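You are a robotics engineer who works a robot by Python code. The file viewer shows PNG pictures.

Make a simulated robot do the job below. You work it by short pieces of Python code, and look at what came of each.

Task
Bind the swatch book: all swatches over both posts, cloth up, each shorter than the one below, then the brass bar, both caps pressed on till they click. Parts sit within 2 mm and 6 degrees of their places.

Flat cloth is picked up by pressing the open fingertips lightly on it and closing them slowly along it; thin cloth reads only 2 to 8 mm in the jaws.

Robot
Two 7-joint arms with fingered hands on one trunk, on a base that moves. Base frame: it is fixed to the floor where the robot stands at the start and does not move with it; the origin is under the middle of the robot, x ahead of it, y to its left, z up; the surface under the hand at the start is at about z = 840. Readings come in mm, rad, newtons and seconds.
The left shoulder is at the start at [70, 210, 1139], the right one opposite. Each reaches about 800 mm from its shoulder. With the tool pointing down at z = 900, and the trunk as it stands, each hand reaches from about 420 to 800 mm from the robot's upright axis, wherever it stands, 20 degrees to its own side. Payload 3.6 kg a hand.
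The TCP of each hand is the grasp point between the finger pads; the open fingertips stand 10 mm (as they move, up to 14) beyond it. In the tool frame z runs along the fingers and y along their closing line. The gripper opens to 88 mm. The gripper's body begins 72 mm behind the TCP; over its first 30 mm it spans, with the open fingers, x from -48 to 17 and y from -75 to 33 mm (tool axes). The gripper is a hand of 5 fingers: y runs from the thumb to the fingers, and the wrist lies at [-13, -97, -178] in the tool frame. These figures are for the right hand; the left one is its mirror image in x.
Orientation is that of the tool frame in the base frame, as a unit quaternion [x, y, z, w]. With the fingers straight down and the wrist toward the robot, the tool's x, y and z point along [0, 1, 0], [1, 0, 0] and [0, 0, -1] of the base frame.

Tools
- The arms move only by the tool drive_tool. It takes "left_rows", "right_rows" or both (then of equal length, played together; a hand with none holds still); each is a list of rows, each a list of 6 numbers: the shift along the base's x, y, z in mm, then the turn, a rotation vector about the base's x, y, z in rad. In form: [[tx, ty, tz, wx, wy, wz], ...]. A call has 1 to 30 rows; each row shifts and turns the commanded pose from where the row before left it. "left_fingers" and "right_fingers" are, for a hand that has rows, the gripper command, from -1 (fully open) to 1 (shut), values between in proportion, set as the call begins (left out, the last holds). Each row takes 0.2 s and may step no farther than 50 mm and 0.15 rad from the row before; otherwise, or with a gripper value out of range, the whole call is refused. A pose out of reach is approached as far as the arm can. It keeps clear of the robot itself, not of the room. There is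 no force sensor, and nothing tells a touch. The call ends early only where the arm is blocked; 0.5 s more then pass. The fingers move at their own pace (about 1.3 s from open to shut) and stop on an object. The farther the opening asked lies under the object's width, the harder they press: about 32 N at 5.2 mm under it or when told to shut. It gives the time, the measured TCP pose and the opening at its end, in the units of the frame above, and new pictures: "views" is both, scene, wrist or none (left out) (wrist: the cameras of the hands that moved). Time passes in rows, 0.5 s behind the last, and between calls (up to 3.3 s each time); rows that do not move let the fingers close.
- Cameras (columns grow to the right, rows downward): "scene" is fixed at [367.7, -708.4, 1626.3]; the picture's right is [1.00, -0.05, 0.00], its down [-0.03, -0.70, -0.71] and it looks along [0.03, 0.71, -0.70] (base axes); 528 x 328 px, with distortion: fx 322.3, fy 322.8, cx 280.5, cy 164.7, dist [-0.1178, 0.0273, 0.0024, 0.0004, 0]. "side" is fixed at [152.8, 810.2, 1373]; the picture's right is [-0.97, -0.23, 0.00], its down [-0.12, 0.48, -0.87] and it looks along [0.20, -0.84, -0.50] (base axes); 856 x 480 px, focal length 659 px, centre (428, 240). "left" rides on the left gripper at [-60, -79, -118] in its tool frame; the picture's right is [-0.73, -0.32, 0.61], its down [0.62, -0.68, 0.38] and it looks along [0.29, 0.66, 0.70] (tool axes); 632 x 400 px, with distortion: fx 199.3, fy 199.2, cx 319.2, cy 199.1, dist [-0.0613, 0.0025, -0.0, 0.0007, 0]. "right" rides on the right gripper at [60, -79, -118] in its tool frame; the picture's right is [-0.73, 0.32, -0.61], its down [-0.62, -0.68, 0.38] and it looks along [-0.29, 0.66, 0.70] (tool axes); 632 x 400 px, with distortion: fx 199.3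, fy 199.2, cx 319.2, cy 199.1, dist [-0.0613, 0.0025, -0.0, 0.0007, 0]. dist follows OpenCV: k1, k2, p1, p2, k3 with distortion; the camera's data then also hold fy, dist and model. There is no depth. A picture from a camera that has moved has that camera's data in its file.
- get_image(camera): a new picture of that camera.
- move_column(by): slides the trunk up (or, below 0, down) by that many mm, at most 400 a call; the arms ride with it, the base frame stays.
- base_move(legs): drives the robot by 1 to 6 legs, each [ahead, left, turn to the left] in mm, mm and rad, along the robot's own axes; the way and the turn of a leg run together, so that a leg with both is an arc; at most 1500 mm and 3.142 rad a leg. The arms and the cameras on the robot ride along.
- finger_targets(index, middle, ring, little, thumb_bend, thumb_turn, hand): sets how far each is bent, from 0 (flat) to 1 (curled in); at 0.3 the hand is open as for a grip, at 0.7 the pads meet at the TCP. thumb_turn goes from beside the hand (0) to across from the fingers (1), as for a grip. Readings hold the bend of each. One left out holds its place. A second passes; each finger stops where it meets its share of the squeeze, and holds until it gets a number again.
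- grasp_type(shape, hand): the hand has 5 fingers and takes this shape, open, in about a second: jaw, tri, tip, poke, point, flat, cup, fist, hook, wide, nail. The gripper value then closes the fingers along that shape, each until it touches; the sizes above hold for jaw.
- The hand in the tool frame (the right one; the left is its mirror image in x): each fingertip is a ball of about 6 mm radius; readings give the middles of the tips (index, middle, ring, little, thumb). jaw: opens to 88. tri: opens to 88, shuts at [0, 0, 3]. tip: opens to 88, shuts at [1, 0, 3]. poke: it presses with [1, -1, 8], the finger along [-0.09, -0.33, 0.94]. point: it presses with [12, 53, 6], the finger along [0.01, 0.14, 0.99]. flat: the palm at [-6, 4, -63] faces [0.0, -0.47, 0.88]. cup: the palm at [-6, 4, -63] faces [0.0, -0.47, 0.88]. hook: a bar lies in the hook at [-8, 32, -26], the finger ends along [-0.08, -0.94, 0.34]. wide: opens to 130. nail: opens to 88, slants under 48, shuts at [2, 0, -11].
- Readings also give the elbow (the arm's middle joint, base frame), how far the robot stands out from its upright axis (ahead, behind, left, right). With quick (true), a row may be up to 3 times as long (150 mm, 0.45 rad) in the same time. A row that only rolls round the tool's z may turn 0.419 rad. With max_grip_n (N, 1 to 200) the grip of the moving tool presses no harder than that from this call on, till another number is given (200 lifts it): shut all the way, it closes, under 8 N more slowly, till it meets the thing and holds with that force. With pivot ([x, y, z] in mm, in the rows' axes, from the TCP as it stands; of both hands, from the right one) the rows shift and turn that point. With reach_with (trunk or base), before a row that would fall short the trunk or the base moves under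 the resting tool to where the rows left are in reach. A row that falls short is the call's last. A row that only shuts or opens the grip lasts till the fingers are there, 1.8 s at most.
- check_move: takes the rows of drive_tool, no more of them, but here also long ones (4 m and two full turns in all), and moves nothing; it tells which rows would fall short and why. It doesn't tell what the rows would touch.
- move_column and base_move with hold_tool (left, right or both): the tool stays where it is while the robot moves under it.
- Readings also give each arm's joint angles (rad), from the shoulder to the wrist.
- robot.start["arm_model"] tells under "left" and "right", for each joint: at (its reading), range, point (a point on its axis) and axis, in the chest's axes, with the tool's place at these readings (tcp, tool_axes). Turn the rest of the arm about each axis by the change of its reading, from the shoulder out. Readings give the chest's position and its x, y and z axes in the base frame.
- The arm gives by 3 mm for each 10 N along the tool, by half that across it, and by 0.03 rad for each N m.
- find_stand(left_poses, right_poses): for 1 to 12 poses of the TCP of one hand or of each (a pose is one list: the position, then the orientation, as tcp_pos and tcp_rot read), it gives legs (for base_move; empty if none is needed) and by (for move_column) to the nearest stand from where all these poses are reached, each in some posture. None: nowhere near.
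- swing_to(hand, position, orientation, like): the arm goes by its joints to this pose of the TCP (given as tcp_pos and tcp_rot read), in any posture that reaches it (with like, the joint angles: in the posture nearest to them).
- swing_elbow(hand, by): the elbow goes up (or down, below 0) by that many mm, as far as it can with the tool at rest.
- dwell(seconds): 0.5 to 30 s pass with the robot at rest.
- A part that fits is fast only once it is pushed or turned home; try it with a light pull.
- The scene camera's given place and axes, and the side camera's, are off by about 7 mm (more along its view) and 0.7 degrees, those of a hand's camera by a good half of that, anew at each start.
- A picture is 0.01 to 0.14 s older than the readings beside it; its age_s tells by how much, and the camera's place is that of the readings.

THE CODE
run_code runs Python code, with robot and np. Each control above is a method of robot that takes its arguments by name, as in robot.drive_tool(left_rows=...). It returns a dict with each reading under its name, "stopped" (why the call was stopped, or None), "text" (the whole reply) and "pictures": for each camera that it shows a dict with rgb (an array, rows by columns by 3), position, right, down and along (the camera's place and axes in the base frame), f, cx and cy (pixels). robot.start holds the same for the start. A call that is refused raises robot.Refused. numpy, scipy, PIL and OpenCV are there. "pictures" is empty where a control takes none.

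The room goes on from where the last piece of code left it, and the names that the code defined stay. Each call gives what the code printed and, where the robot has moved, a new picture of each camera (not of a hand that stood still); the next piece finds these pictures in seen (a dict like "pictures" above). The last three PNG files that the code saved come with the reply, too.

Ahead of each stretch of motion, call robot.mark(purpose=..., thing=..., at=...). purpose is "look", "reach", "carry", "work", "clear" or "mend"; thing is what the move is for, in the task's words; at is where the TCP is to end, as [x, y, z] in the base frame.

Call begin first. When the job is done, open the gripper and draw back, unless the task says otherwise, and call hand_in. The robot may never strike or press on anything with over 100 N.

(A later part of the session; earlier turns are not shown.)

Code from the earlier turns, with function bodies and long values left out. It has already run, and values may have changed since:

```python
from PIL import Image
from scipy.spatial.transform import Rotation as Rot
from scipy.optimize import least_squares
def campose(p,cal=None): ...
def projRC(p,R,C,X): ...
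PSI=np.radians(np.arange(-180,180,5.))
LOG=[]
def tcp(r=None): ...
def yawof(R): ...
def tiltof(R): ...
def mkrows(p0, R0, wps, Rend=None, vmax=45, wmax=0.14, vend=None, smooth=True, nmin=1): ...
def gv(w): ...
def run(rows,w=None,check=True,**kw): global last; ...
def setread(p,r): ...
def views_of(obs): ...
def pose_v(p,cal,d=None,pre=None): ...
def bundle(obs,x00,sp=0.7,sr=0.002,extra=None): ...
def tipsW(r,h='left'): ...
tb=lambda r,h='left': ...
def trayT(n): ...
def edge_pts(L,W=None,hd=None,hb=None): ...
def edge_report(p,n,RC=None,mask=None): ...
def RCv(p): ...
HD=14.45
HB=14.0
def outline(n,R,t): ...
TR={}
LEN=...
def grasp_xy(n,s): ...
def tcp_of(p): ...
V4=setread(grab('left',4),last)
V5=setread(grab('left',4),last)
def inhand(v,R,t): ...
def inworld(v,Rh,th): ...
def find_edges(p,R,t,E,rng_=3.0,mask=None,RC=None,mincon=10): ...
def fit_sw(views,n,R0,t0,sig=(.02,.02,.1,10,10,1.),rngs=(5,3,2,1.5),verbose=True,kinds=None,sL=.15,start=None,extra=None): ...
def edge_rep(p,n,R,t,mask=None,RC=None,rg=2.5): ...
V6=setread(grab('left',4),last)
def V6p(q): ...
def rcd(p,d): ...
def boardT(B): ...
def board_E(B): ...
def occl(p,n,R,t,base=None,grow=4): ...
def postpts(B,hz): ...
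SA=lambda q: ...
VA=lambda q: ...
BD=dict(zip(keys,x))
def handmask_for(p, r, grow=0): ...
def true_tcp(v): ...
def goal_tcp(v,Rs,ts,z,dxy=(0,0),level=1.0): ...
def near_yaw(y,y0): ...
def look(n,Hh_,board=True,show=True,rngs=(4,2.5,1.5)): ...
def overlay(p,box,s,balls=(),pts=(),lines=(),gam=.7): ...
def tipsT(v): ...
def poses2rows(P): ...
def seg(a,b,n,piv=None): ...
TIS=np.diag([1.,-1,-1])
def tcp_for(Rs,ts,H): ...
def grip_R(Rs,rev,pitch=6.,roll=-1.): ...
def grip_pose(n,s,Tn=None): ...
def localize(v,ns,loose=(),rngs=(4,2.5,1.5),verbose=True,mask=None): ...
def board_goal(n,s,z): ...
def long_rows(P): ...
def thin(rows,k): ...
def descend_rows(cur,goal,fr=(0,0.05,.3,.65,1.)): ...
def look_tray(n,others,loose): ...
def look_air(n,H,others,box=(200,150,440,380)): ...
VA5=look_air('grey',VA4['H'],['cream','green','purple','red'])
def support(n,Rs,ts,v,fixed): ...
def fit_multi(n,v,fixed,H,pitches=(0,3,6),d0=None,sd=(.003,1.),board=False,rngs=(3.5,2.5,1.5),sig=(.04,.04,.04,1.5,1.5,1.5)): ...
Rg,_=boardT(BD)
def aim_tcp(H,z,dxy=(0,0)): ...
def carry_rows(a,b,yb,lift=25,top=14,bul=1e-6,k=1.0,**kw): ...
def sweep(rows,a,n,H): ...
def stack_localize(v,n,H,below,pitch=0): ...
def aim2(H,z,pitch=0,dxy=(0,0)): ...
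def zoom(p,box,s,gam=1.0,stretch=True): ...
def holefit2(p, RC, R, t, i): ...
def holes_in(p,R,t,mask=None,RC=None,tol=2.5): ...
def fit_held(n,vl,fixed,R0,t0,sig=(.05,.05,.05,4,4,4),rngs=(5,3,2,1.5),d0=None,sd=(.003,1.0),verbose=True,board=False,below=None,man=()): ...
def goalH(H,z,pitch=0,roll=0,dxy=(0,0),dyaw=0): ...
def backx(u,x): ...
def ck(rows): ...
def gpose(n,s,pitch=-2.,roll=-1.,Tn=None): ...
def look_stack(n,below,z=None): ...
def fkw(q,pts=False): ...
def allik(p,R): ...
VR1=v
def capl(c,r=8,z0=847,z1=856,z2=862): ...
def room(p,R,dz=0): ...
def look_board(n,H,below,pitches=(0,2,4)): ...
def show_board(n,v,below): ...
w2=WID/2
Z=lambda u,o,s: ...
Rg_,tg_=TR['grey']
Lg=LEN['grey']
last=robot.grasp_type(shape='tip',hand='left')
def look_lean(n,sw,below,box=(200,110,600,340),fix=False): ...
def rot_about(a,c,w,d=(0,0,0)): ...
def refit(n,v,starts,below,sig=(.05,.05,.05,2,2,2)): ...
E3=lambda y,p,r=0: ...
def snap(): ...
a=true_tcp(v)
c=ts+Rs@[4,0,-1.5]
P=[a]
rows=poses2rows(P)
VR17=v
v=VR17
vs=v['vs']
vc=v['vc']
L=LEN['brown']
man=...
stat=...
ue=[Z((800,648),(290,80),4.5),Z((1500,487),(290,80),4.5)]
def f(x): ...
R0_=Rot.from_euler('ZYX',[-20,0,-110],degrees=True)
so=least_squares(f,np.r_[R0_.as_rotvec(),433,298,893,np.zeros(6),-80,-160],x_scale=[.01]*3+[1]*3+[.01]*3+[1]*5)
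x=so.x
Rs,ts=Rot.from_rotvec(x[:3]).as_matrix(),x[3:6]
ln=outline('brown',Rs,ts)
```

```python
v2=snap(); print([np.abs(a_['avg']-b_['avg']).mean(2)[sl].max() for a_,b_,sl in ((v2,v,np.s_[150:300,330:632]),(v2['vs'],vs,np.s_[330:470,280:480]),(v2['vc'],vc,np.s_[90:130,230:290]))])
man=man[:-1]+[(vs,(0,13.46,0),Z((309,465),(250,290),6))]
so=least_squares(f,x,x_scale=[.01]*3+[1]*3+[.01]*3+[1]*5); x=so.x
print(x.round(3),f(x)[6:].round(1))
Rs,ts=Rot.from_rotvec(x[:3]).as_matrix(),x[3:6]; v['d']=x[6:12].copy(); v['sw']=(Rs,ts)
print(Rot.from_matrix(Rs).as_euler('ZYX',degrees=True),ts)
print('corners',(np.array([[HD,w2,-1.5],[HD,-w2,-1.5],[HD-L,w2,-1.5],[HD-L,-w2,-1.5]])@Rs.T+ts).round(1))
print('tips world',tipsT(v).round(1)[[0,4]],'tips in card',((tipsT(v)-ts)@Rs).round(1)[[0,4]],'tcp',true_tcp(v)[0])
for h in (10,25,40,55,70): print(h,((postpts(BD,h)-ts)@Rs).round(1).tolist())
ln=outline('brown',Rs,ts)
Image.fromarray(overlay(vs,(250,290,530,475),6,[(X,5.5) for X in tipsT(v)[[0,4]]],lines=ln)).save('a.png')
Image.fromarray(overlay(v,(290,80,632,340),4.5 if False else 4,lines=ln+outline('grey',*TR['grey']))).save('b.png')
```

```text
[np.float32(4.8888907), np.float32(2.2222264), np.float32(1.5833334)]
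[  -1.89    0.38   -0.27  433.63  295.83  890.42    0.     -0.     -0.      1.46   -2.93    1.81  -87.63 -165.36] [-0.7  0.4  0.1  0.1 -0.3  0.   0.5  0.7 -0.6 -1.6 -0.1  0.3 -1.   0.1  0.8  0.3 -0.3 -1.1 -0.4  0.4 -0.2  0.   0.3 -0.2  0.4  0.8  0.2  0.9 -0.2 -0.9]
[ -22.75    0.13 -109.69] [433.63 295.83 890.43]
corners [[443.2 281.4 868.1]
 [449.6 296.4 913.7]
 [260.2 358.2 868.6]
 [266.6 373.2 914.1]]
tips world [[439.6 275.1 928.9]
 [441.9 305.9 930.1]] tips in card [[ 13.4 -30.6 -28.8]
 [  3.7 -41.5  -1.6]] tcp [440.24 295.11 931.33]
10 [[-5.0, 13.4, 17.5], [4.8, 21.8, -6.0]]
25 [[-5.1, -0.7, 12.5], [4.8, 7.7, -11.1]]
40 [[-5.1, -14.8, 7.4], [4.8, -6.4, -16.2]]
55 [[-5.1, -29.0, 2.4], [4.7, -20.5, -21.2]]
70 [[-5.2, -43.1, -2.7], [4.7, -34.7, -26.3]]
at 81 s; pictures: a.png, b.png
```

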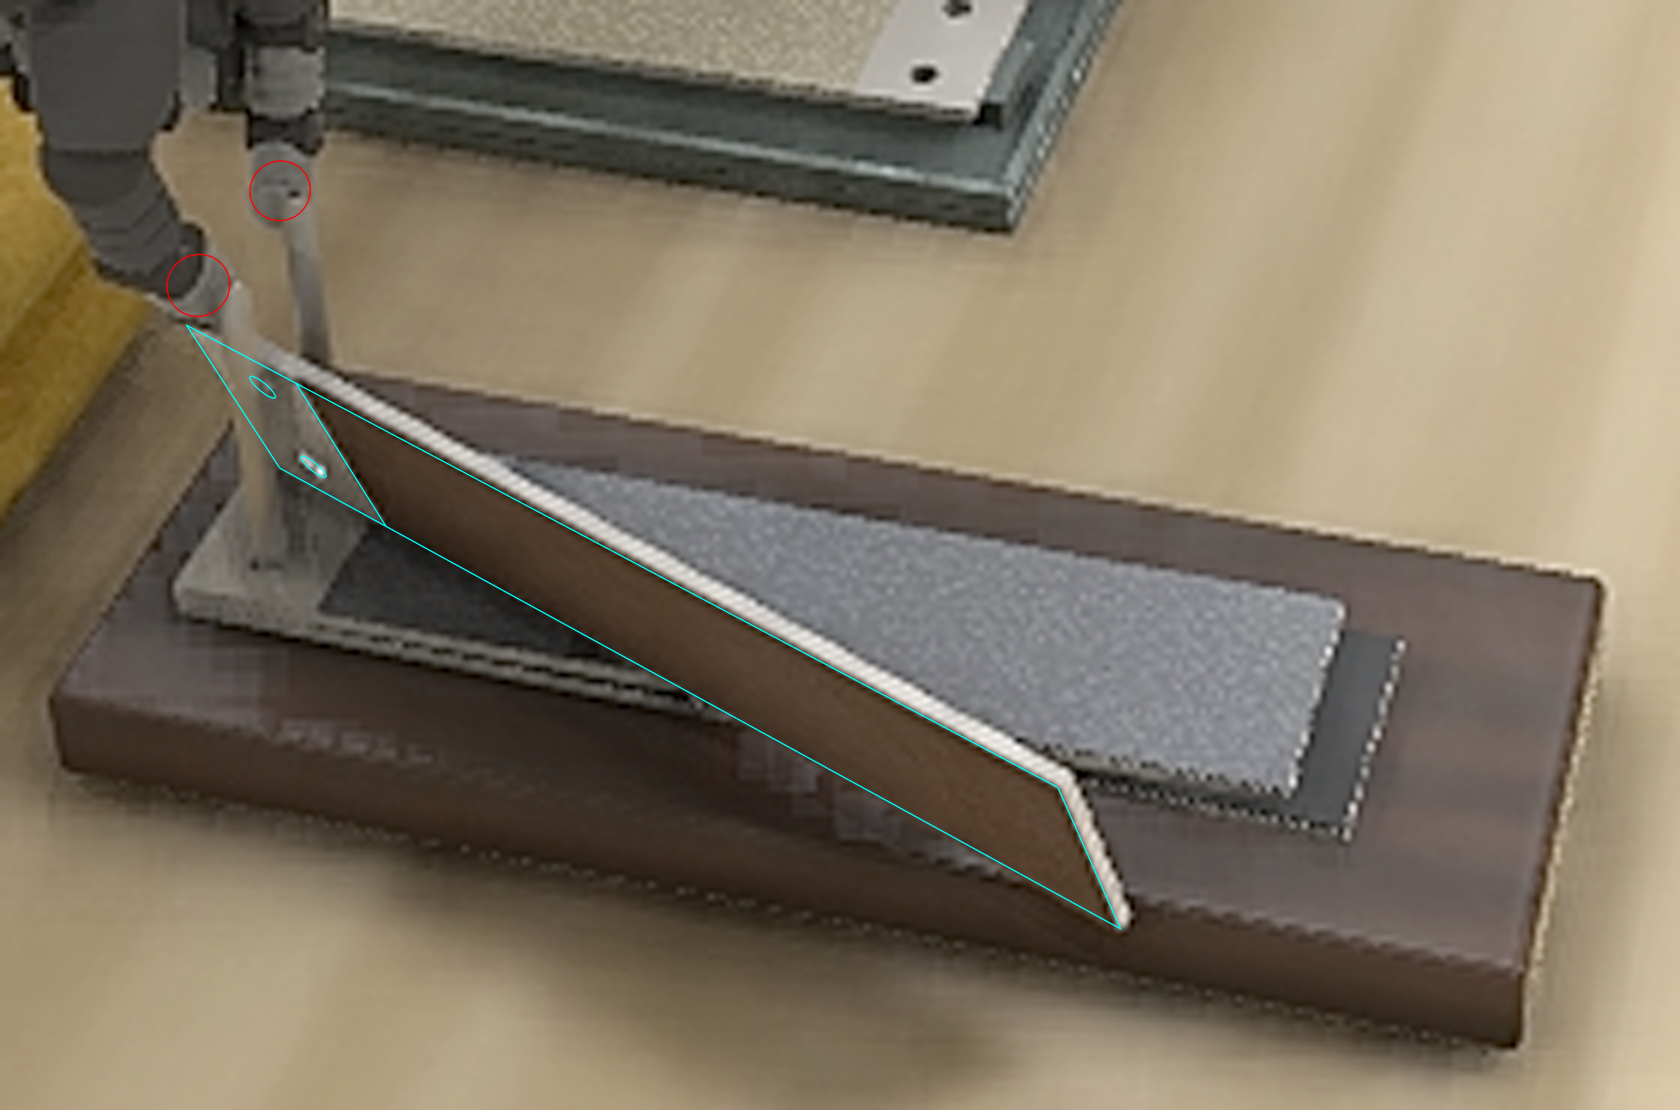

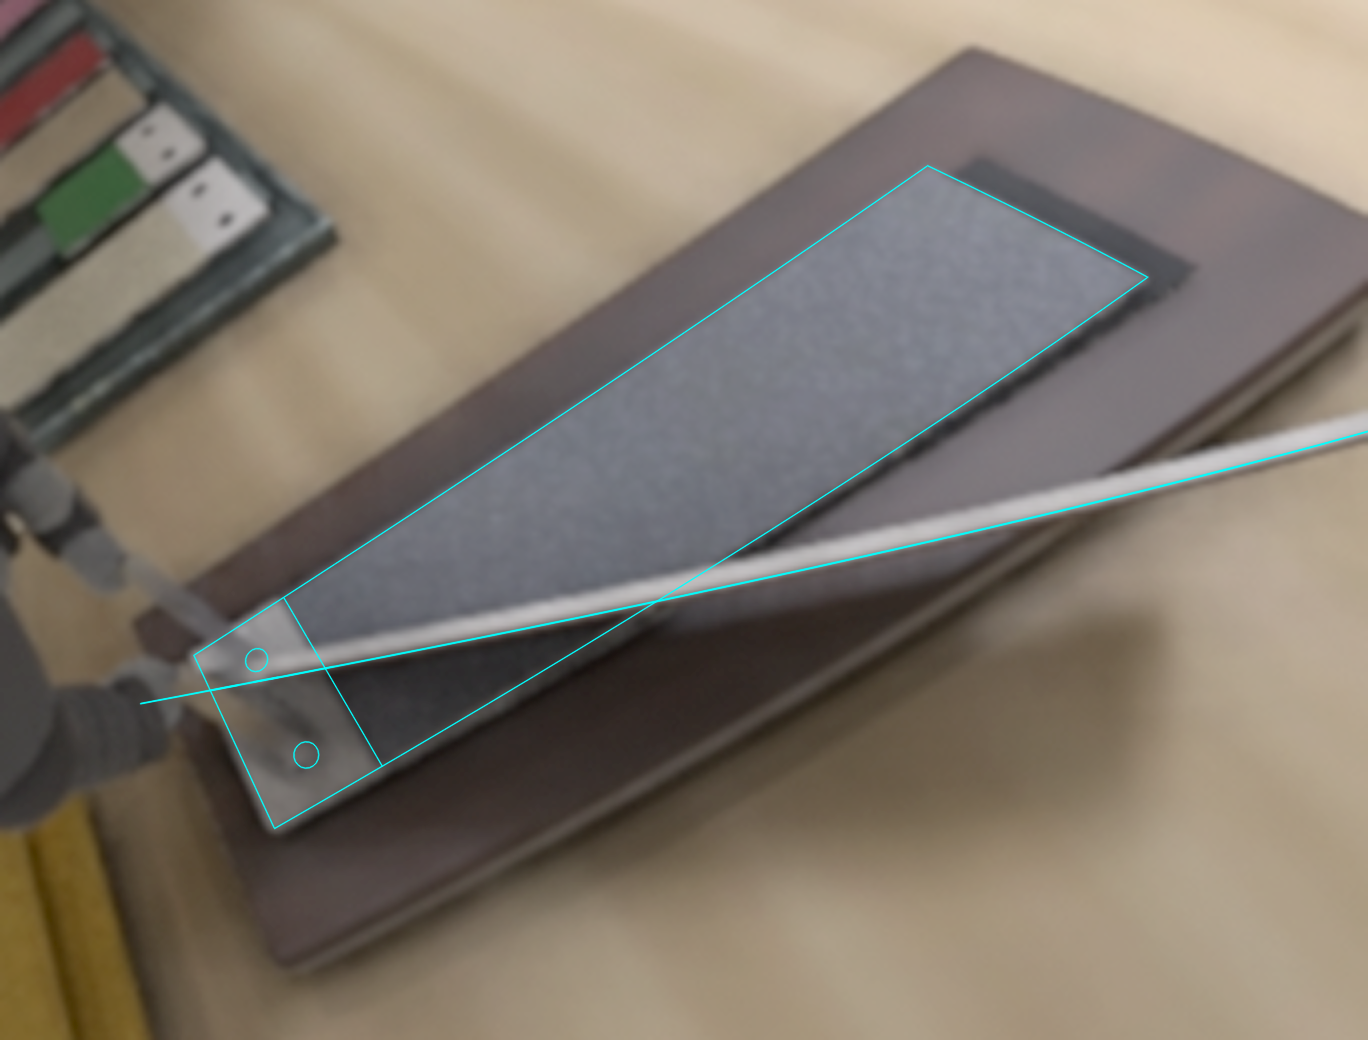

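```python
for nm,r in (('H4',V4['r']),('H5',V5['r']),('H6',V6['r'])):
    Hh=globals()[nm]; tp=(np.array(r['left_fingertips'])-Hh[1])@Hh[0]
    print(nm,r['t'],'pitch %.1f roll %.1f'%(np.degrees(np.arcsin(Hh[0][0,2])),np.degrees(np.arcsin(Hh[0][1,2]))),(-Hh[1]@Hh[0]).round(1),tp.round(1).tolist())
for nm in ['V7','V8','VA3','VA4','VA5','VB1','VG0','VG1','VG2','VG3','VR3','VR4','VR5','VR9','VR10','VR11','VR12','VR13','VR14','VR15','VR16']:
    p=globals()[nm]; Hh=p['H']; print(nm,p['r']['t'],Rot.from_matrix(Hh[0].T@TIS@(np.diag([-1,-1,1]) if nm[:2] in('VA','VB','VG') else np.eye(3))).as_euler('ZYX',degrees=True).round(1),(-Hh[1]@Hh[0]).round(1))
ims=[zoom(globals()[nm],(280,170,380,310),4,.6) for nm in ['V4','V7','V8','V10']]
ims2=[zoom(globals()[nm],(280,170,380,310),4,.6) for nm in ['VA4','VA5','VR4','VR5']]
Image.fromarray(np.vstack([np.hstack(ims),np.hstack(ims2)])).save('a.png')
```

```text
H4 9.7 pitch 0.3 roll 0.5 [-69.9  -2.4   1.1] [[-76.1, -29.2, -2.6], [-62.4, -30.2, -3.0], [-47.8, -29.3, 0.7], [-34.9, -26.5, 11.6], [-68.9, 26.3, -2.4]]
H5 11.7 pitch -3.7 roll 0.3 [-70.4  -1.8   4.1] [[-77.6, -28.4, 0.6], [-64.0, -29.7, -0.8], [-49.2, -29.3, 2.0], [-35.4, -27.0, 11.9], [-67.9, 29.3, 2.1]]
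H6 14.5 pitch -3.1 roll 2.3 [-69.5  -3.9  -1.3] [[-76.2, -30.7, -3.8], [-62.5, -31.8, -5.0], [-47.8, -31.0, -2.1], [-34.1, -28.0, 7.8], [-67.7, 27.2, -4.3]]
V7 16.0 [-2.3  3.3 -2.6] [-70.7  -2.2   3.7]
V8 17.3 [-6.1  4.9 -9.6] [-71.9   1.2   5.1]
VA3 29.6 [ 0.1 -5.9  1.1] [-7.2  0.3  1.6]
VA4 31.0 [-1.5 -6.   1.1] [-7.4  0.9  1.5]
VA5 32.4 [-1.5 -0.6  0.8] [-7.3  1.7  0.7]
VB1 37.9 [-0.6  7.5  0.6] [-6.2  2.1  1.5]
VG0 39.1 [ 0.5 23.3  3.2] [-8.1  1.4  0.7]
VG1 40.4 [ 0.5 25.9  3.3] [-6.4  0.4  1.9]
VG2 41.7 [ 0.2 27.   3.1] [-6.7  0.5  1.6]
VG3 43.4 [ 0.3 24.1  3.2] [-8.3  1.9  1.2]
VR3 55.6 [-0.3 -2.2 -1.3] [-1.9 -1.1  1.4]
VR4 57.0 [-0.9 -2.3 -1.3] [-2.2 -1.5  1.6]
VR5 58.4 [-0.7  6.7 -2.7] [-1.7 -1.9  1.8]
VR9 68.2 [-0.1 -4.6 -0.7] [ 3.7 -0.2  1.8]
VR10 69.6 [-0.2 -4.4 -0.6] [3.8 0.8 1.3]
VR11 71.2 [ 1.6 18.1 -0.4] [5.2 0.9 1.2]
VR12 73.0 [ 0.1 25.1 -0.7] [6.2 1.5 1.2]
VR13 75.2 [-6.9 15.7 -2. ] [ 6.6  0.7 -0.3]
VR14 76.6 [ 7.  20.5  0.3] [6.  1.5 0.4]
VR15 77.8 [ 2.9 20.2 -0.9] [5.7 2.5 0.8]
VR16 79.4 [ 5.4 19.7 -0.4] [4.6 2.  1.1]
at 81 s; pictures: a.png
```

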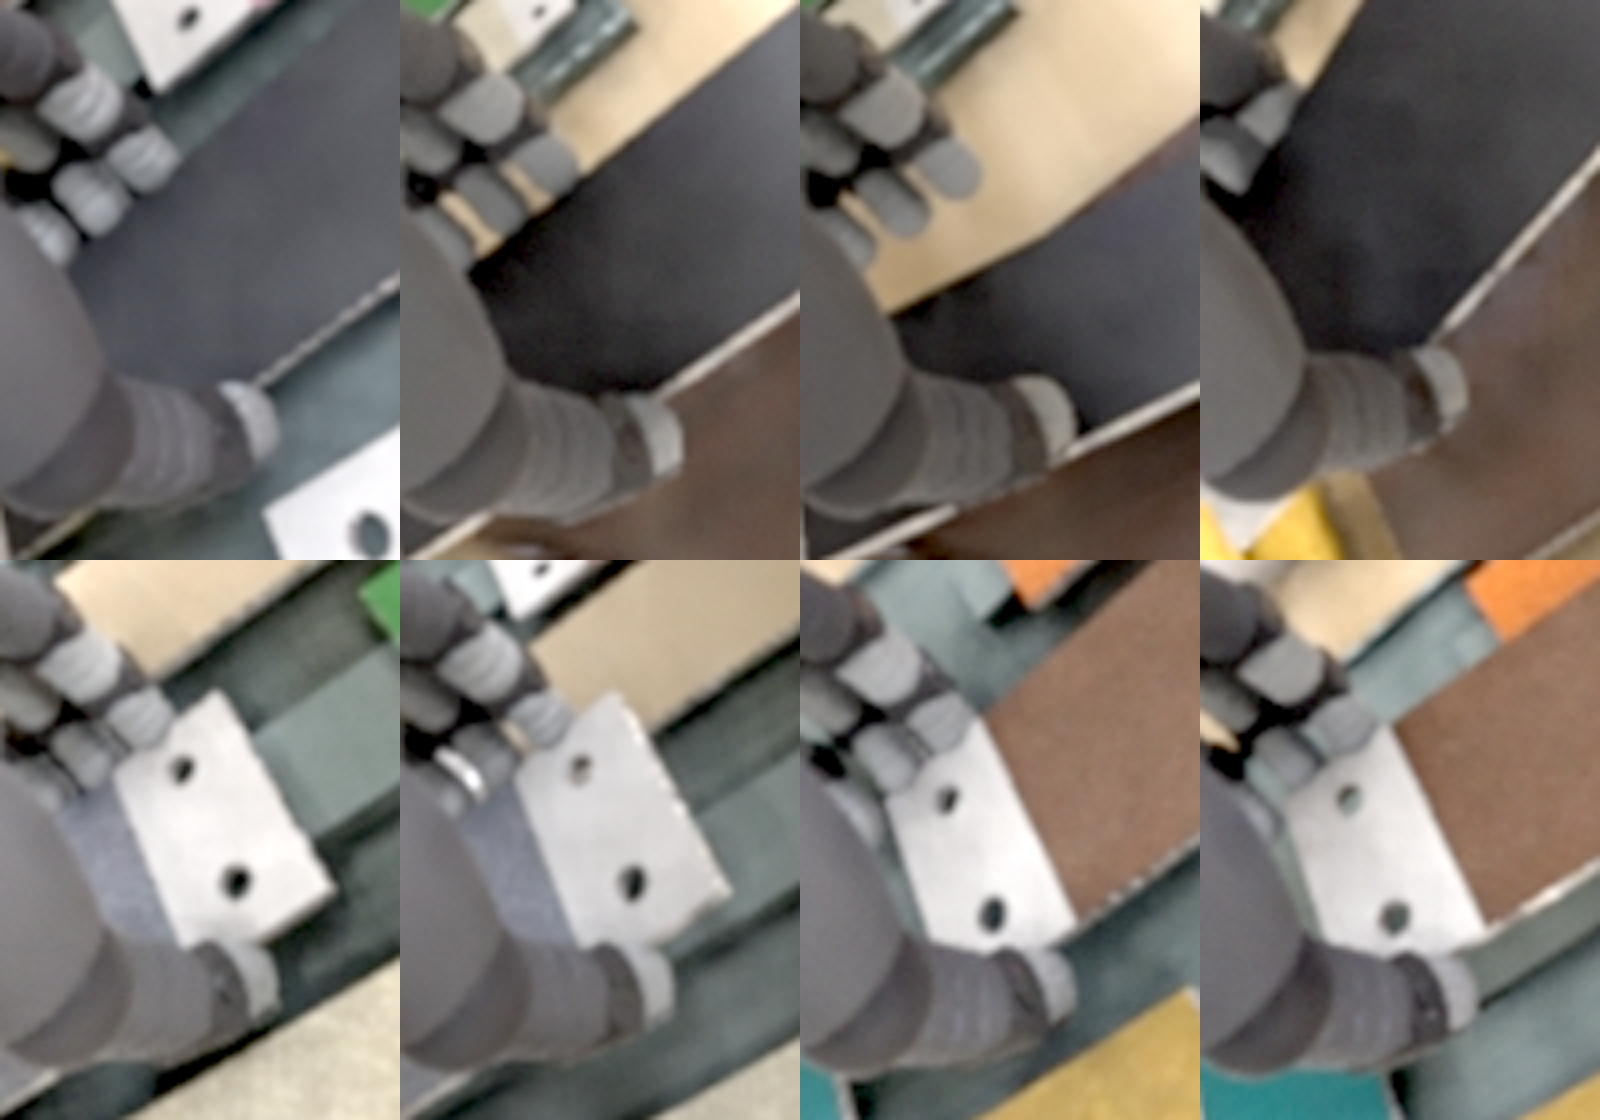

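```python
RS_ST,TS_ST=Rs.copy(),ts.copy()
def faceH(s,a=0,ins=10):
    # tool axes in the card frame: z into the card from its -y edge, y from cloth side to back
    z=np.array([np.sin(np.radians(a)),np.cos(np.radians(a)),0]); y=np.array([0,0,-1.]); T=np.c_[np.cross(y,z),y,z]
    c=np.array([-s,-w2+ins,-1.5])-z*2.5
    return (T.T,-T.T@c)
def room2(p,R,dz=0):
    q,mg,el=allik(p-[0,0,dz],R); out=[]
    for k in range(4):
        i=np.where(mg[k]>0.0)[0]
        if len(i):
            j=i[np.argmax(mg[k,i])]; out.append('k%d psi %.2f..%.2f best %.2f q %s el %s'%(k,PSI[i[0]],PSI[i[-1]],mg[k,j],q[k,j].round(1),el[j].round()))
    return out
for a_ in (0,15,30):
  Hf=faceH(50,a_,10+a_*.3)
  for up in (0,10,20):
    Ru=Rs@Rot.from_euler('x',up,degrees=True).as_matrix(); g=tcp_for(Ru,ts,Hf); print('pick a',a_,'up',up,g[0].round(),[o for o in room2(*g) if o[1] in '02'])
  for z in (945,908):
    g=goalH(Hf,z); print('place',a_,z,g[0].round()); [print('    ',o) for o in room2(*g)]
```

```text
pick a 0 up 0 [389. 319. 907.] []
pick a 0 up 10 [388. 316. 907.] []
pick a 0 up 20 [387. 314. 907.] ['k0 psi -0.87..0.35 best 0.15 q [-0.7  1.9 -0.6  1.2 -0.   1.3  0.3] el [ 298.  254. 1300.]', 'k2 psi -0.52..0.52 best 0.13 q [ 2.7  1.3  2.4  1.2 -0.3  1.3  0.4] el [ 267.  272. 1289.]']
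place 0 945 [383. 280. 944.]
     k0 psi -0.09..0.09 best 0.03 q [-1.1  2.5 -0.3  2.1 -2.1  1.  -3. ] el [ 411.  110. 1332.]
     k1 psi -0.52..0.09 best 0.12 q [-1.   2.2 -0.2  2.1  1.  -1.3  0. ] el [ 371.  183. 1321.]
     k2 psi 0.79..2.97 best 0.18 q [ 1.6 -0.1  2.4  2.1 -2.6  0.2 -1.8] el [ 422. -114. 1236.]
     k3 psi 0.79..2.97 best 0.23 q [ 1.5 -0.2  2.3  2.1  0.3 -0.2  1.6] el [ 415. -128. 1221.]
place 0 908 [383. 280. 906.]
     k2 psi 0.87..3.05 best 0.19 q [ 1.4 -0.1  2.4  2.  -2.6  0.2 -1.7] el [ 414. -119. 1194.]
     k3 psi 0.87..3.05 best 0.21 q [ 1.4 -0.2  2.3  2.   0.2 -0.2  1.8] el [ 406. -131. 1180.]
pick a 15 up 0 [388. 318. 902.] []
pick a 15 up 10 [387. 316. 903.] []
pick a 15 up 20 [386. 314. 903.] ['k0 psi -1.13..0.35 best 0.20 q [-0.2  1.8 -1.1  1.2 -0.   1.2  0.1] el [ 250.  279. 1294.]', 'k2 psi -0.26..0.52 best 0.20 q [ 2.6  1.3  2.3  1.2  0.1  1.2 -0. ] el [ 272.  268. 1301.]']
place 15 945 [382. 284. 944.]
     k0 psi -0.09..0.09 best 0.05 q [-1.1  2.4 -0.3  2.2 -2.5  1.2 -2.9] el [ 398.  139. 1327.]
     k1 psi -0.44..0.09 best 0.12 q [-1.   2.2 -0.3  2.2  0.6 -1.3  0.1] el [ 375.  177. 1324.]
     k2 psi -3.14..3.05 best 0.16 q [-0.1 -0.2  0.9  2.2  2.5  1.3  0.7] el [111. -41. 949.]
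     k3 psi -3.14..3.05 best 0.22 q [ 1.5 -0.2  2.3  2.2  0.2 -0.6  1.6] el [ 414. -124. 1202.]
place 15 908 [382. 284. 906.]
     k2 psi -3.14..3.05 best 0.22 q [-0.2 -0.2  0.8  2.1  2.5  1.2  0.8] el [ 92. -27. 950.]
     k3 psi -3.14..3.05 best 0.22 q [-0.2 -0.2  0.8  2.1 -0.7 -1.2 -2.3] el [ 92. -27. 950.]
pick a 30 up 0 [387. 317. 898.] []
pick a 30 up 10 [386. 315. 898.] []
pick a 30 up 20 [386. 314. 898.] ['k0 psi -1.22..0.35 best 0.19 q [ 0.5  1.8 -1.7  1.2  0.   1.2 -0.2] el [ 214.  293. 1276.]', 'k2 psi -0.17..0.35 best 0.15 q [ 2.7  1.3  2.1  1.2  0.4  1.3 -0.4] el [ 260.  276. 1288.]']
place 30 945 [382. 289. 944.]
     k0 psi 0.09..0.17 best 0.01 q [-1.1  2.3 -0.4  2.3 -2.8  1.3 -2.9] el [ 383.  168. 1319.]
     k1 psi -0.44..0.17 best 0.10 q [-1.   2.2 -0.4  2.3  0.3 -1.3  0.1] el [ 369.  186. 1319.]
     k2 psi -3.14..3.05 best 0.04 q [-0.4 -0.1  0.8  2.3  2.8  1.2  0.6] el [ 46.  11. 959.]
     k3 psi -3.14..3.05 best 0.23 q [-0.3 -0.2  0.9  2.3 -0.3 -1.1 -2.6] el [ 57.  -9. 956.]
place 30 908 [382. 289. 906.]
     k1 psi -0.35..-0.26 best 0.02 q [-1.1  2.  -0.3  2.2  0.2 -1.4 -0.1] el [ 328.  236. 1275.]
     k2 psi -3.14..3.05 best 0.09 q [-0.5 -0.   0.7  2.2  2.8  1.1  0.8] el [ 23.  42. 971.]
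     k3 psi -3.14..3.05 best 0.31 q [-0.4 -0.1  0.8  2.2 -0.4 -1.1 -2.4] el [ 31.  23. 965.]
at 81 s; pictures: none, as the robot has not moved
```

```python
for s in (60,85,110):
  for a_ in (0,20,35):
    Hf=faceH(s,a_,10+a_*.3); o=[]
    for up in (0,5,10,15,20):
        Ru=RS_ST@Rot.from_euler('x',up,degrees=True).as_matrix(); g=tcp_for(Ru,TS_ST,Hf); q,mg,el=allik(*g); o.append(round(mg[0].max(),2))
    print(s,a_,o)
# rail in grey's old slot, seen in earlier hand pictures
p=VA5; Rr=Rot.from_euler('z',-1.66,degrees=True).as_matrix(); c0=np.array([469.5,38.9,855.7])
rl=lambda y,z=0:np.linspace([-130,y,z],[210,y,z],40)@Rr.T+c0
Image.fromarray(overlay(VR1,(230,20,632,400),4,lines=[np.linspace([-180,y,0],[170,y,0],40)@Rr.T+[515.4,-288.6,855.7] for y in (-12,12)]+[np.linspace([-140,y,0],[230,y,0],40)@Rr.T+[443.4,-219.4,855.7] for y in (-12,12)])).save('a.png')
Image.fromarray(overlay(VR17['vs'],(170,180,480,340),5,lines=[rl(-12),rl(12),rl(12,-8.7)])).save('b.png')
Image.fromarray(overlay(VR17['vc'],(245,140,395,240),10,lines=[rl(-12),rl(12)])).save('c.png')
```

```text
60 0 [np.float64(-0.62), np.float64(-0.39), np.float64(-0.15), np.float64(0.01), np.float64(0.16)]
60 20 [np.float64(-0.43), np.float64(-0.25), np.float64(-0.09), np.float64(0.06), np.float64(0.21)]
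60 35 [np.float64(-0.42), np.float64(-0.26), np.float64(-0.11), np.float64(0.03), np.float64(0.16)]
85 0 [np.float64(-0.55), np.float64(-0.32), np.float64(-0.13), np.float64(0.02), np.float64(0.17)]
85 20 [np.float64(-0.43), np.float64(-0.25), np.float64(-0.09), np.float64(0.05), np.float64(0.2)]
85 35 [np.float64(-0.44), np.float64(-0.29), np.float64(-0.13), np.float64(0.01), np.float64(0.14)]
110 0 [np.float64(-0.51), np.float64(-0.28), np.float64(-0.12), np.float64(0.04), np.float64(0.18)]
110 20 [np.float64(-0.44), np.float64(-0.26), np.float64(-0.1), np.float64(0.04), np.float64(0.18)]
110 35 [np.float64(-0.48), np.float64(-0.32), np.float64(-0.16), np.float64(-0.02), np.float64(0.11)]
at 81 s; pictures: a.png, b.png, c.png
```

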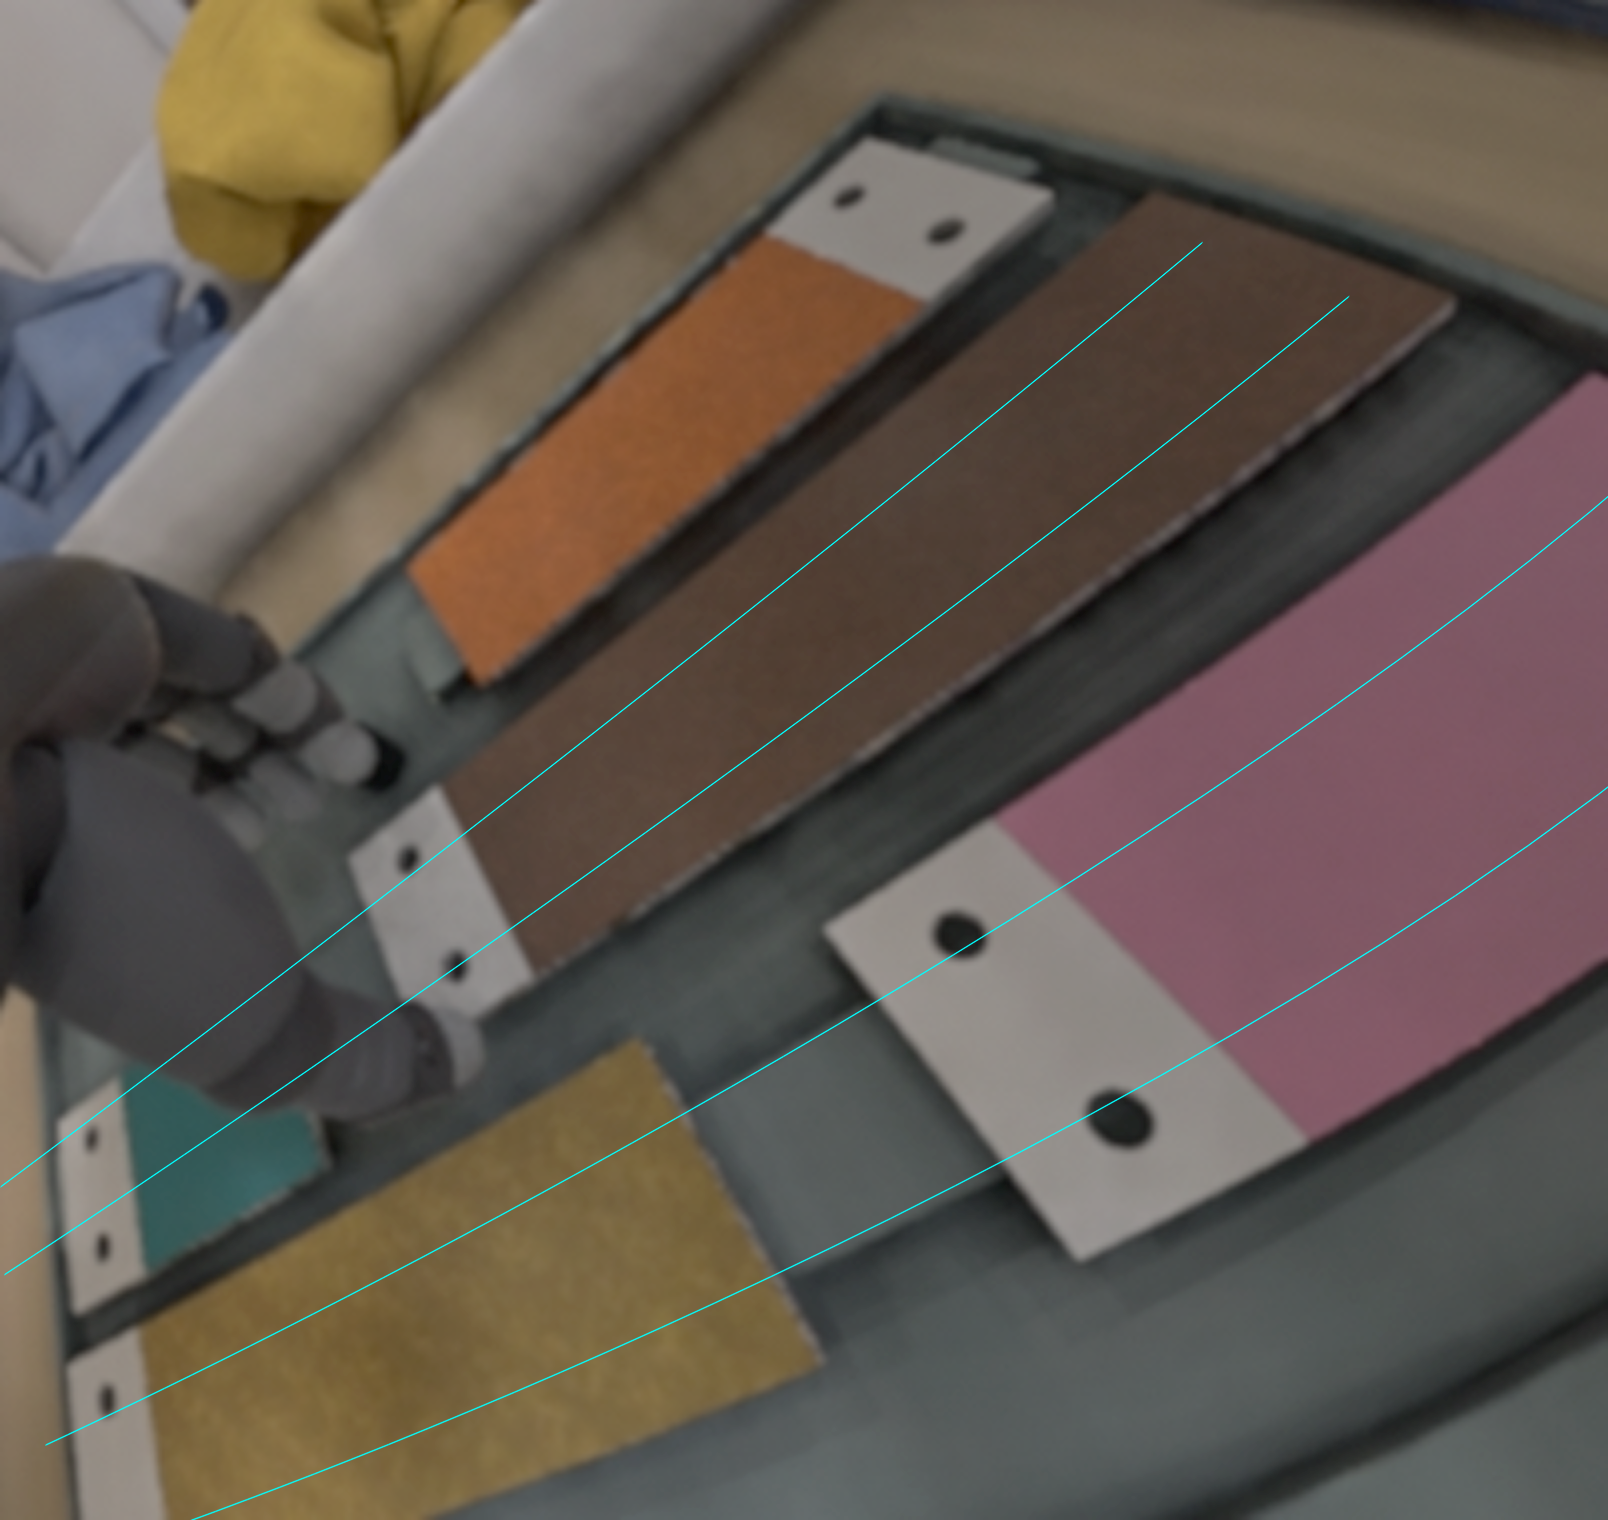

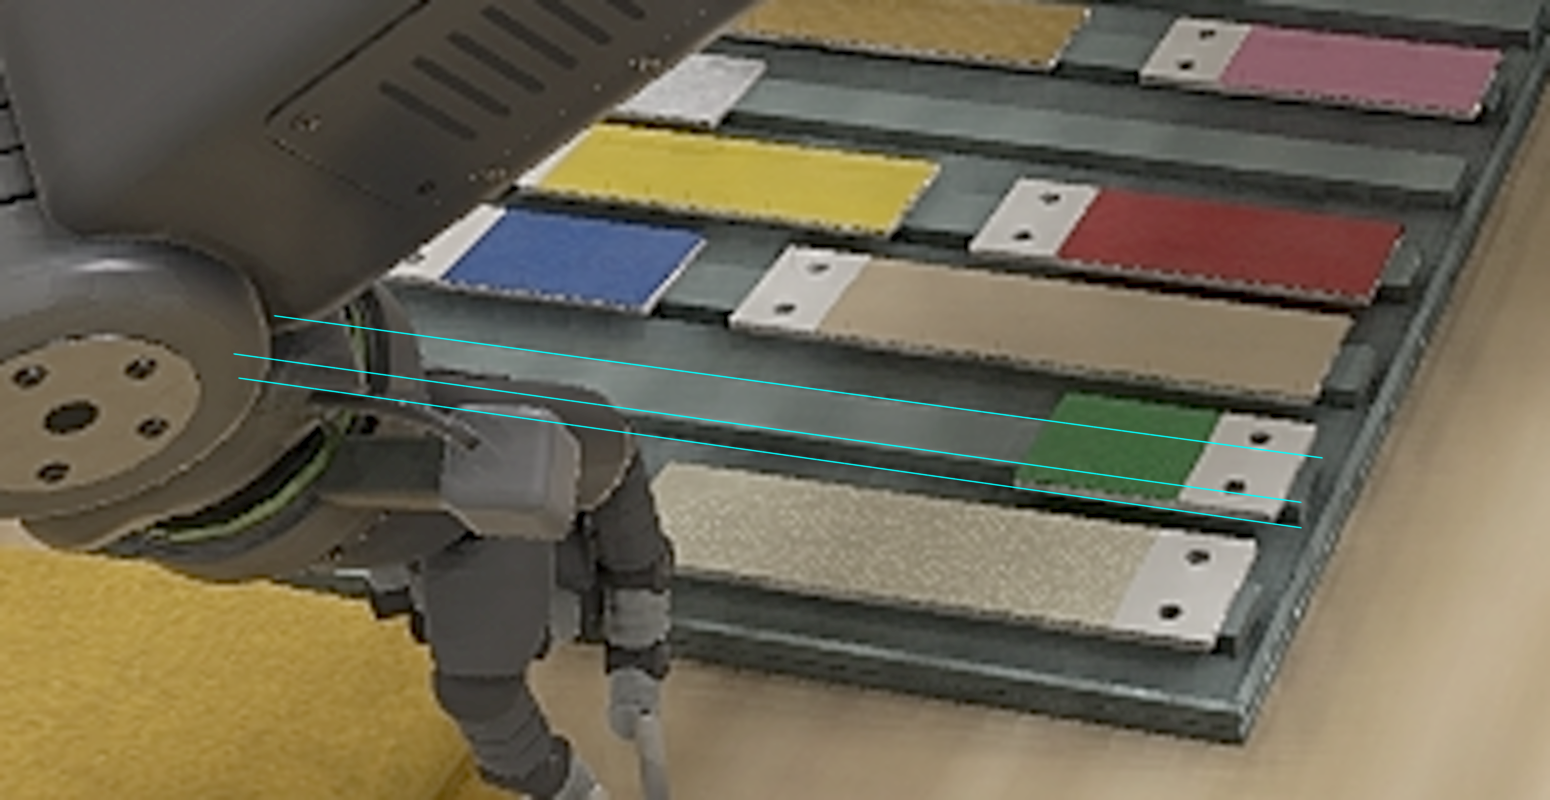

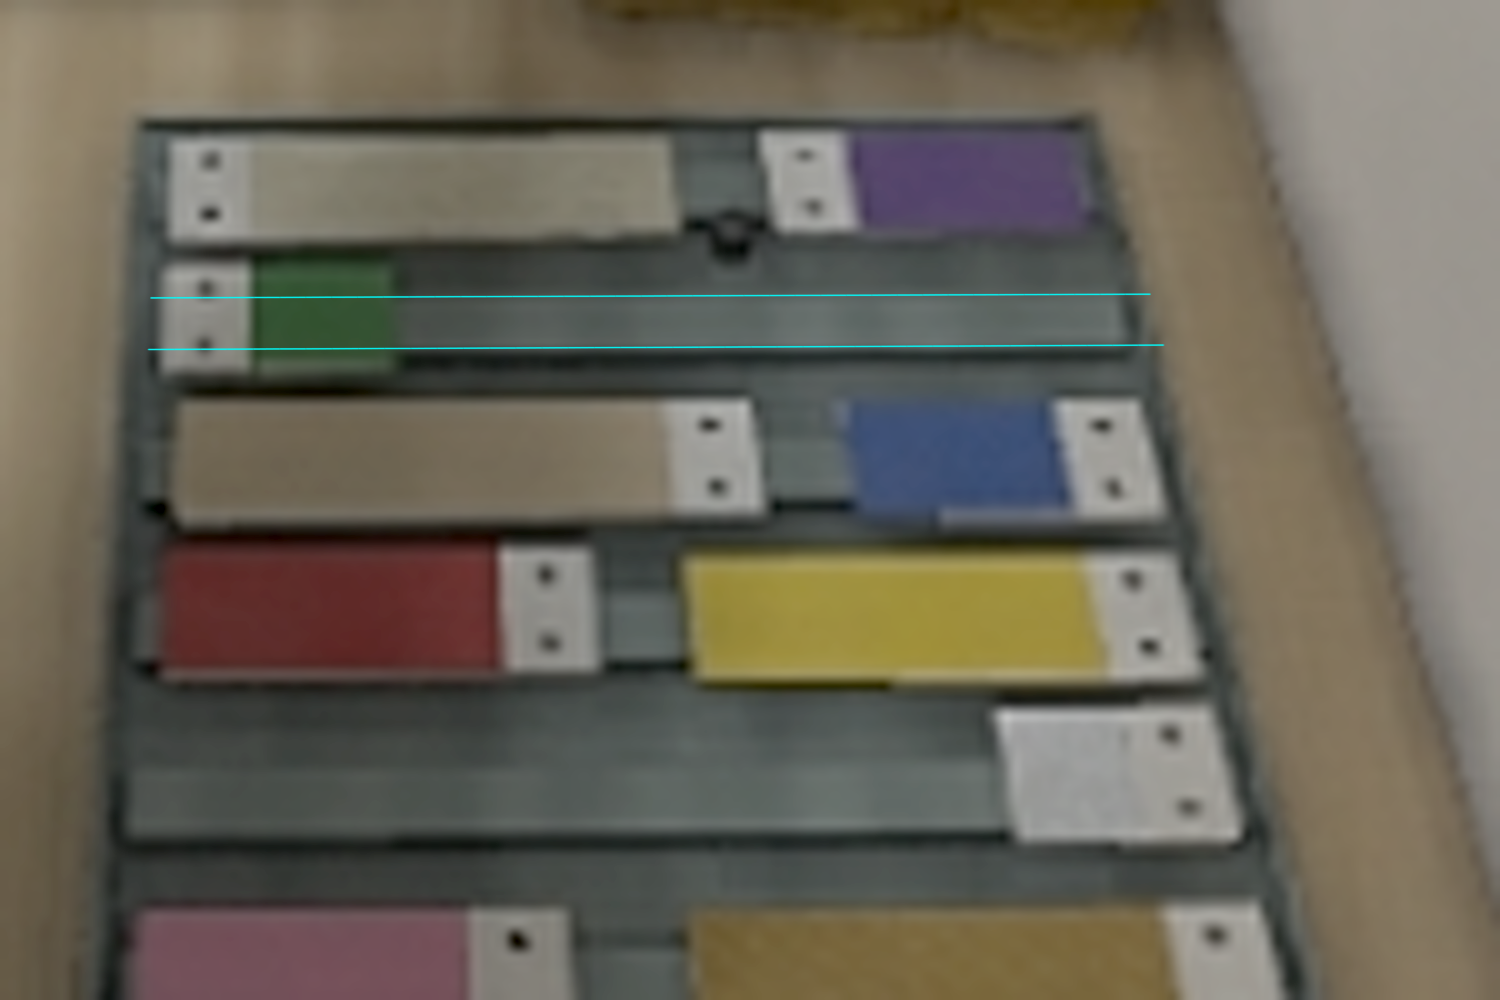

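```python
Hf=faceH(80,15,14)
Ru=RS_ST@Rot.from_euler('x',19.7,degrees=True).as_matrix()
bot=TS_ST+RS_ST@[0,w2,-1.5]; tu=bot-Ru@[0,w2,-1.5]+Ru[:,2]*6+[0,0,1]
gp=tcp_for(Ru,tu,Hf); print(gp[0],yawof(gp[1]),np.degrees(tiltof(gp[1])))
a=true_tcp(v); hv=(gp[0]-gp[1][:,2]*45,gp[1])
rows=mkrows(a[0],a[1],[(a[0][0]+2,a[0][1],a[0][2]+24,yawof(a[1])),(400,316,962,-104),(*hv[0],yawof(hv[1]))],Rend=hv[1],vmax=30,wmax=.1)
print(len(rows),sweep(rows,a,'brown',Hf)[:,:4].round(), ck(rows+poses2rows([hv,gp])))
robot.mark(purpose='mend',thing='brown swatch',at=[float(x) for x in gp[0]])
run(rows,w=60)
last=robot.grasp_type(shape='jaw',hand='left'); LOG.append(last); print(last['t'],last['left_fingertips'])
v=snap(); VR18=v
Image.fromarray(overlay(v['vs'],(250,290,530,475),6,lines=outline('brown',RS_ST,TS_ST))).save('a.png')
```

```text
[357.91 323.71 906.14] -112.75521951743345 [ -5.74 -13.72  -0.  ]
7 [[ 442.  295.  942.  -92.]
 [ 437.  298.  959.  -93.]
 [ 420.  307.  961.  -99.]
 [ 400.  316.  962. -104.]
 [ 374.  323.  958. -109.]
 [ 356.  327.  953. -112.]
 [ 347.  328.  950. -113.]] OK
t 82.7 None [345.9 331.6 948.7] yaw -112.57 tilt [ -5.59 -13.89] w 63.0 q [ 0.2   1.93 -1.44  1.33 -0.07  1.26  0.03] el [ 214.  281. 1338.] chest 1254.1
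83.6 [[-4.2, 50.0, 2.1], [8.9, 46.1, 4.8], [22.5, 44.4, 2.1], [36.3, 39.0, -11.8], [0.2, -50.1, 1.1]]
at 84 s; pictures: scene, left, side, a.png
```

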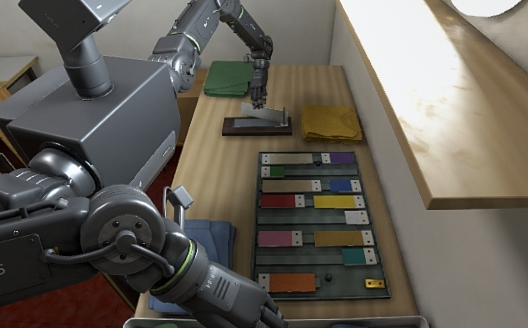

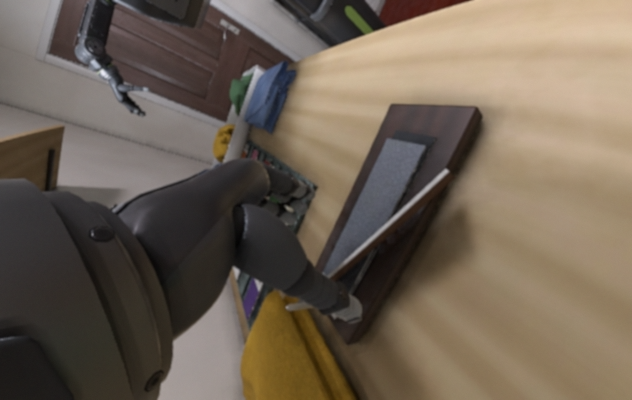

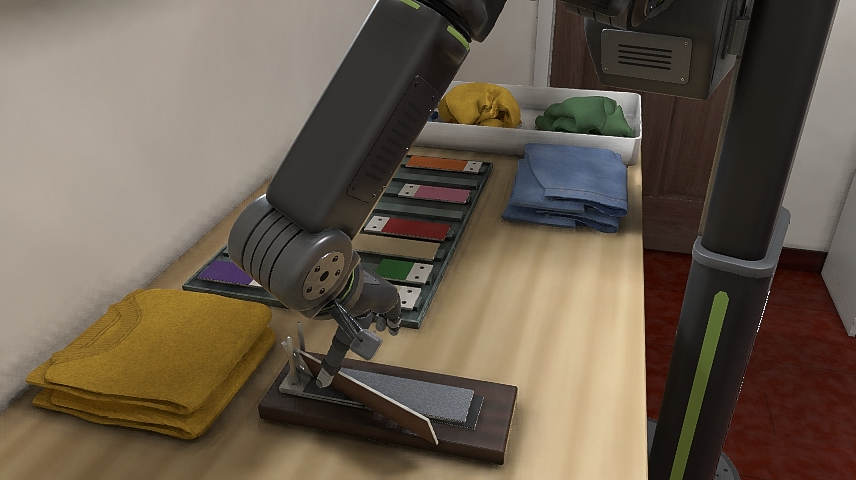

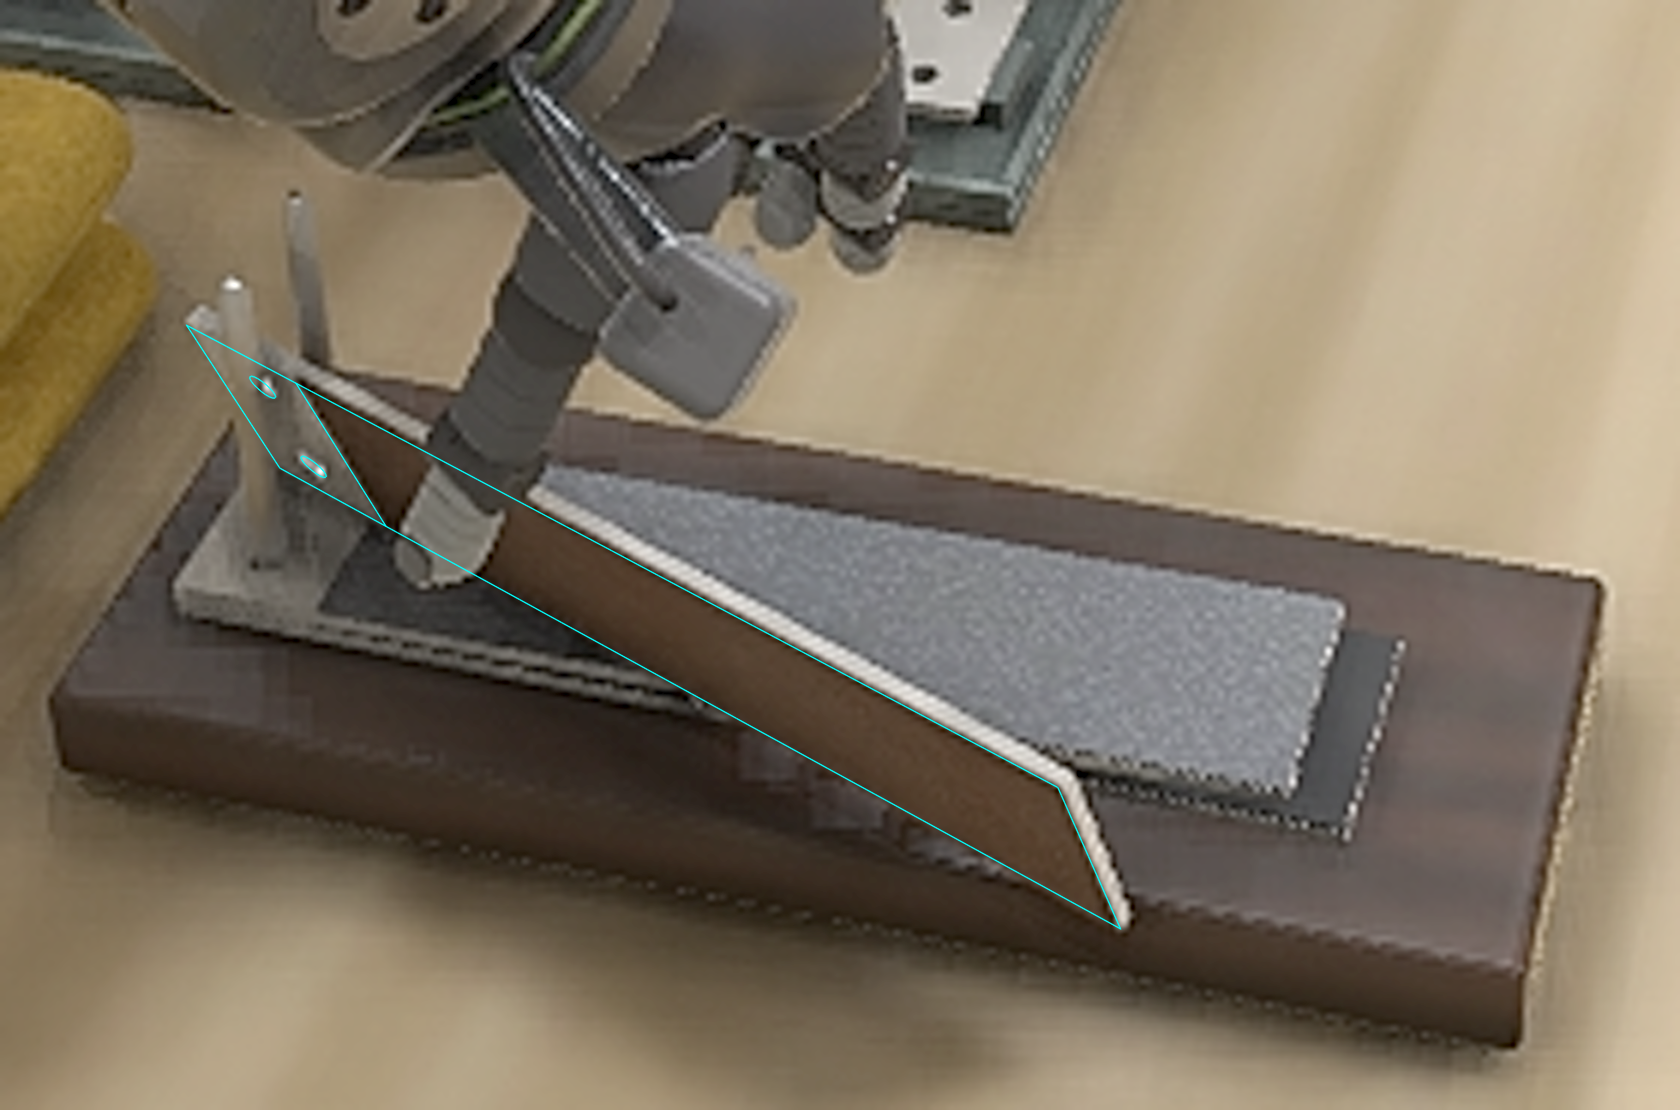

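```python
a=(hv[0],hv[1]); d=gp[0]-hv[0]+[0.8,-1.5,0]
rows=[[float(x) for x in d*f]+[0,0,0] for f in (.2,.33,.3,.17)]
run(rows,w=54)
v=snap(); VR19=v
Image.fromarray(zoom(v,(250,110,500,380),4,.7)).save('a.png')
print(last['left_fingertips'],((np.array(last['left_fingertips'])@tcp()[1].T+tcp()[0]-TS_ST)@RS_ST).round(1))
```

```text
t 84.9 None [355.9 326.6 904.3] yaw -112.55 tilt [ -5.65 -13.63] w 54.2 q [ 0.18  1.81 -1.41  1.25 -0.09  1.22  0.05] el [ 228.  286. 1296.] chest 1254.1
[[-5.0, 33.0, 4.2], [8.4, 32.6, 3.1], [23.4, 34.6, 0.7], [36.1, 34.3, -9.7], [-0.4, -33.3, 2.7]] [[-87.2   3.8 -35.5]
 [-74.6  -0.5 -36.6]
 [-60.7  -5.7 -40.5]
 [-51.1 -18.3 -44.7]
 [-83.4 -21.   26.1]]
at 85 s; pictures: scene, left, side, a.png
```

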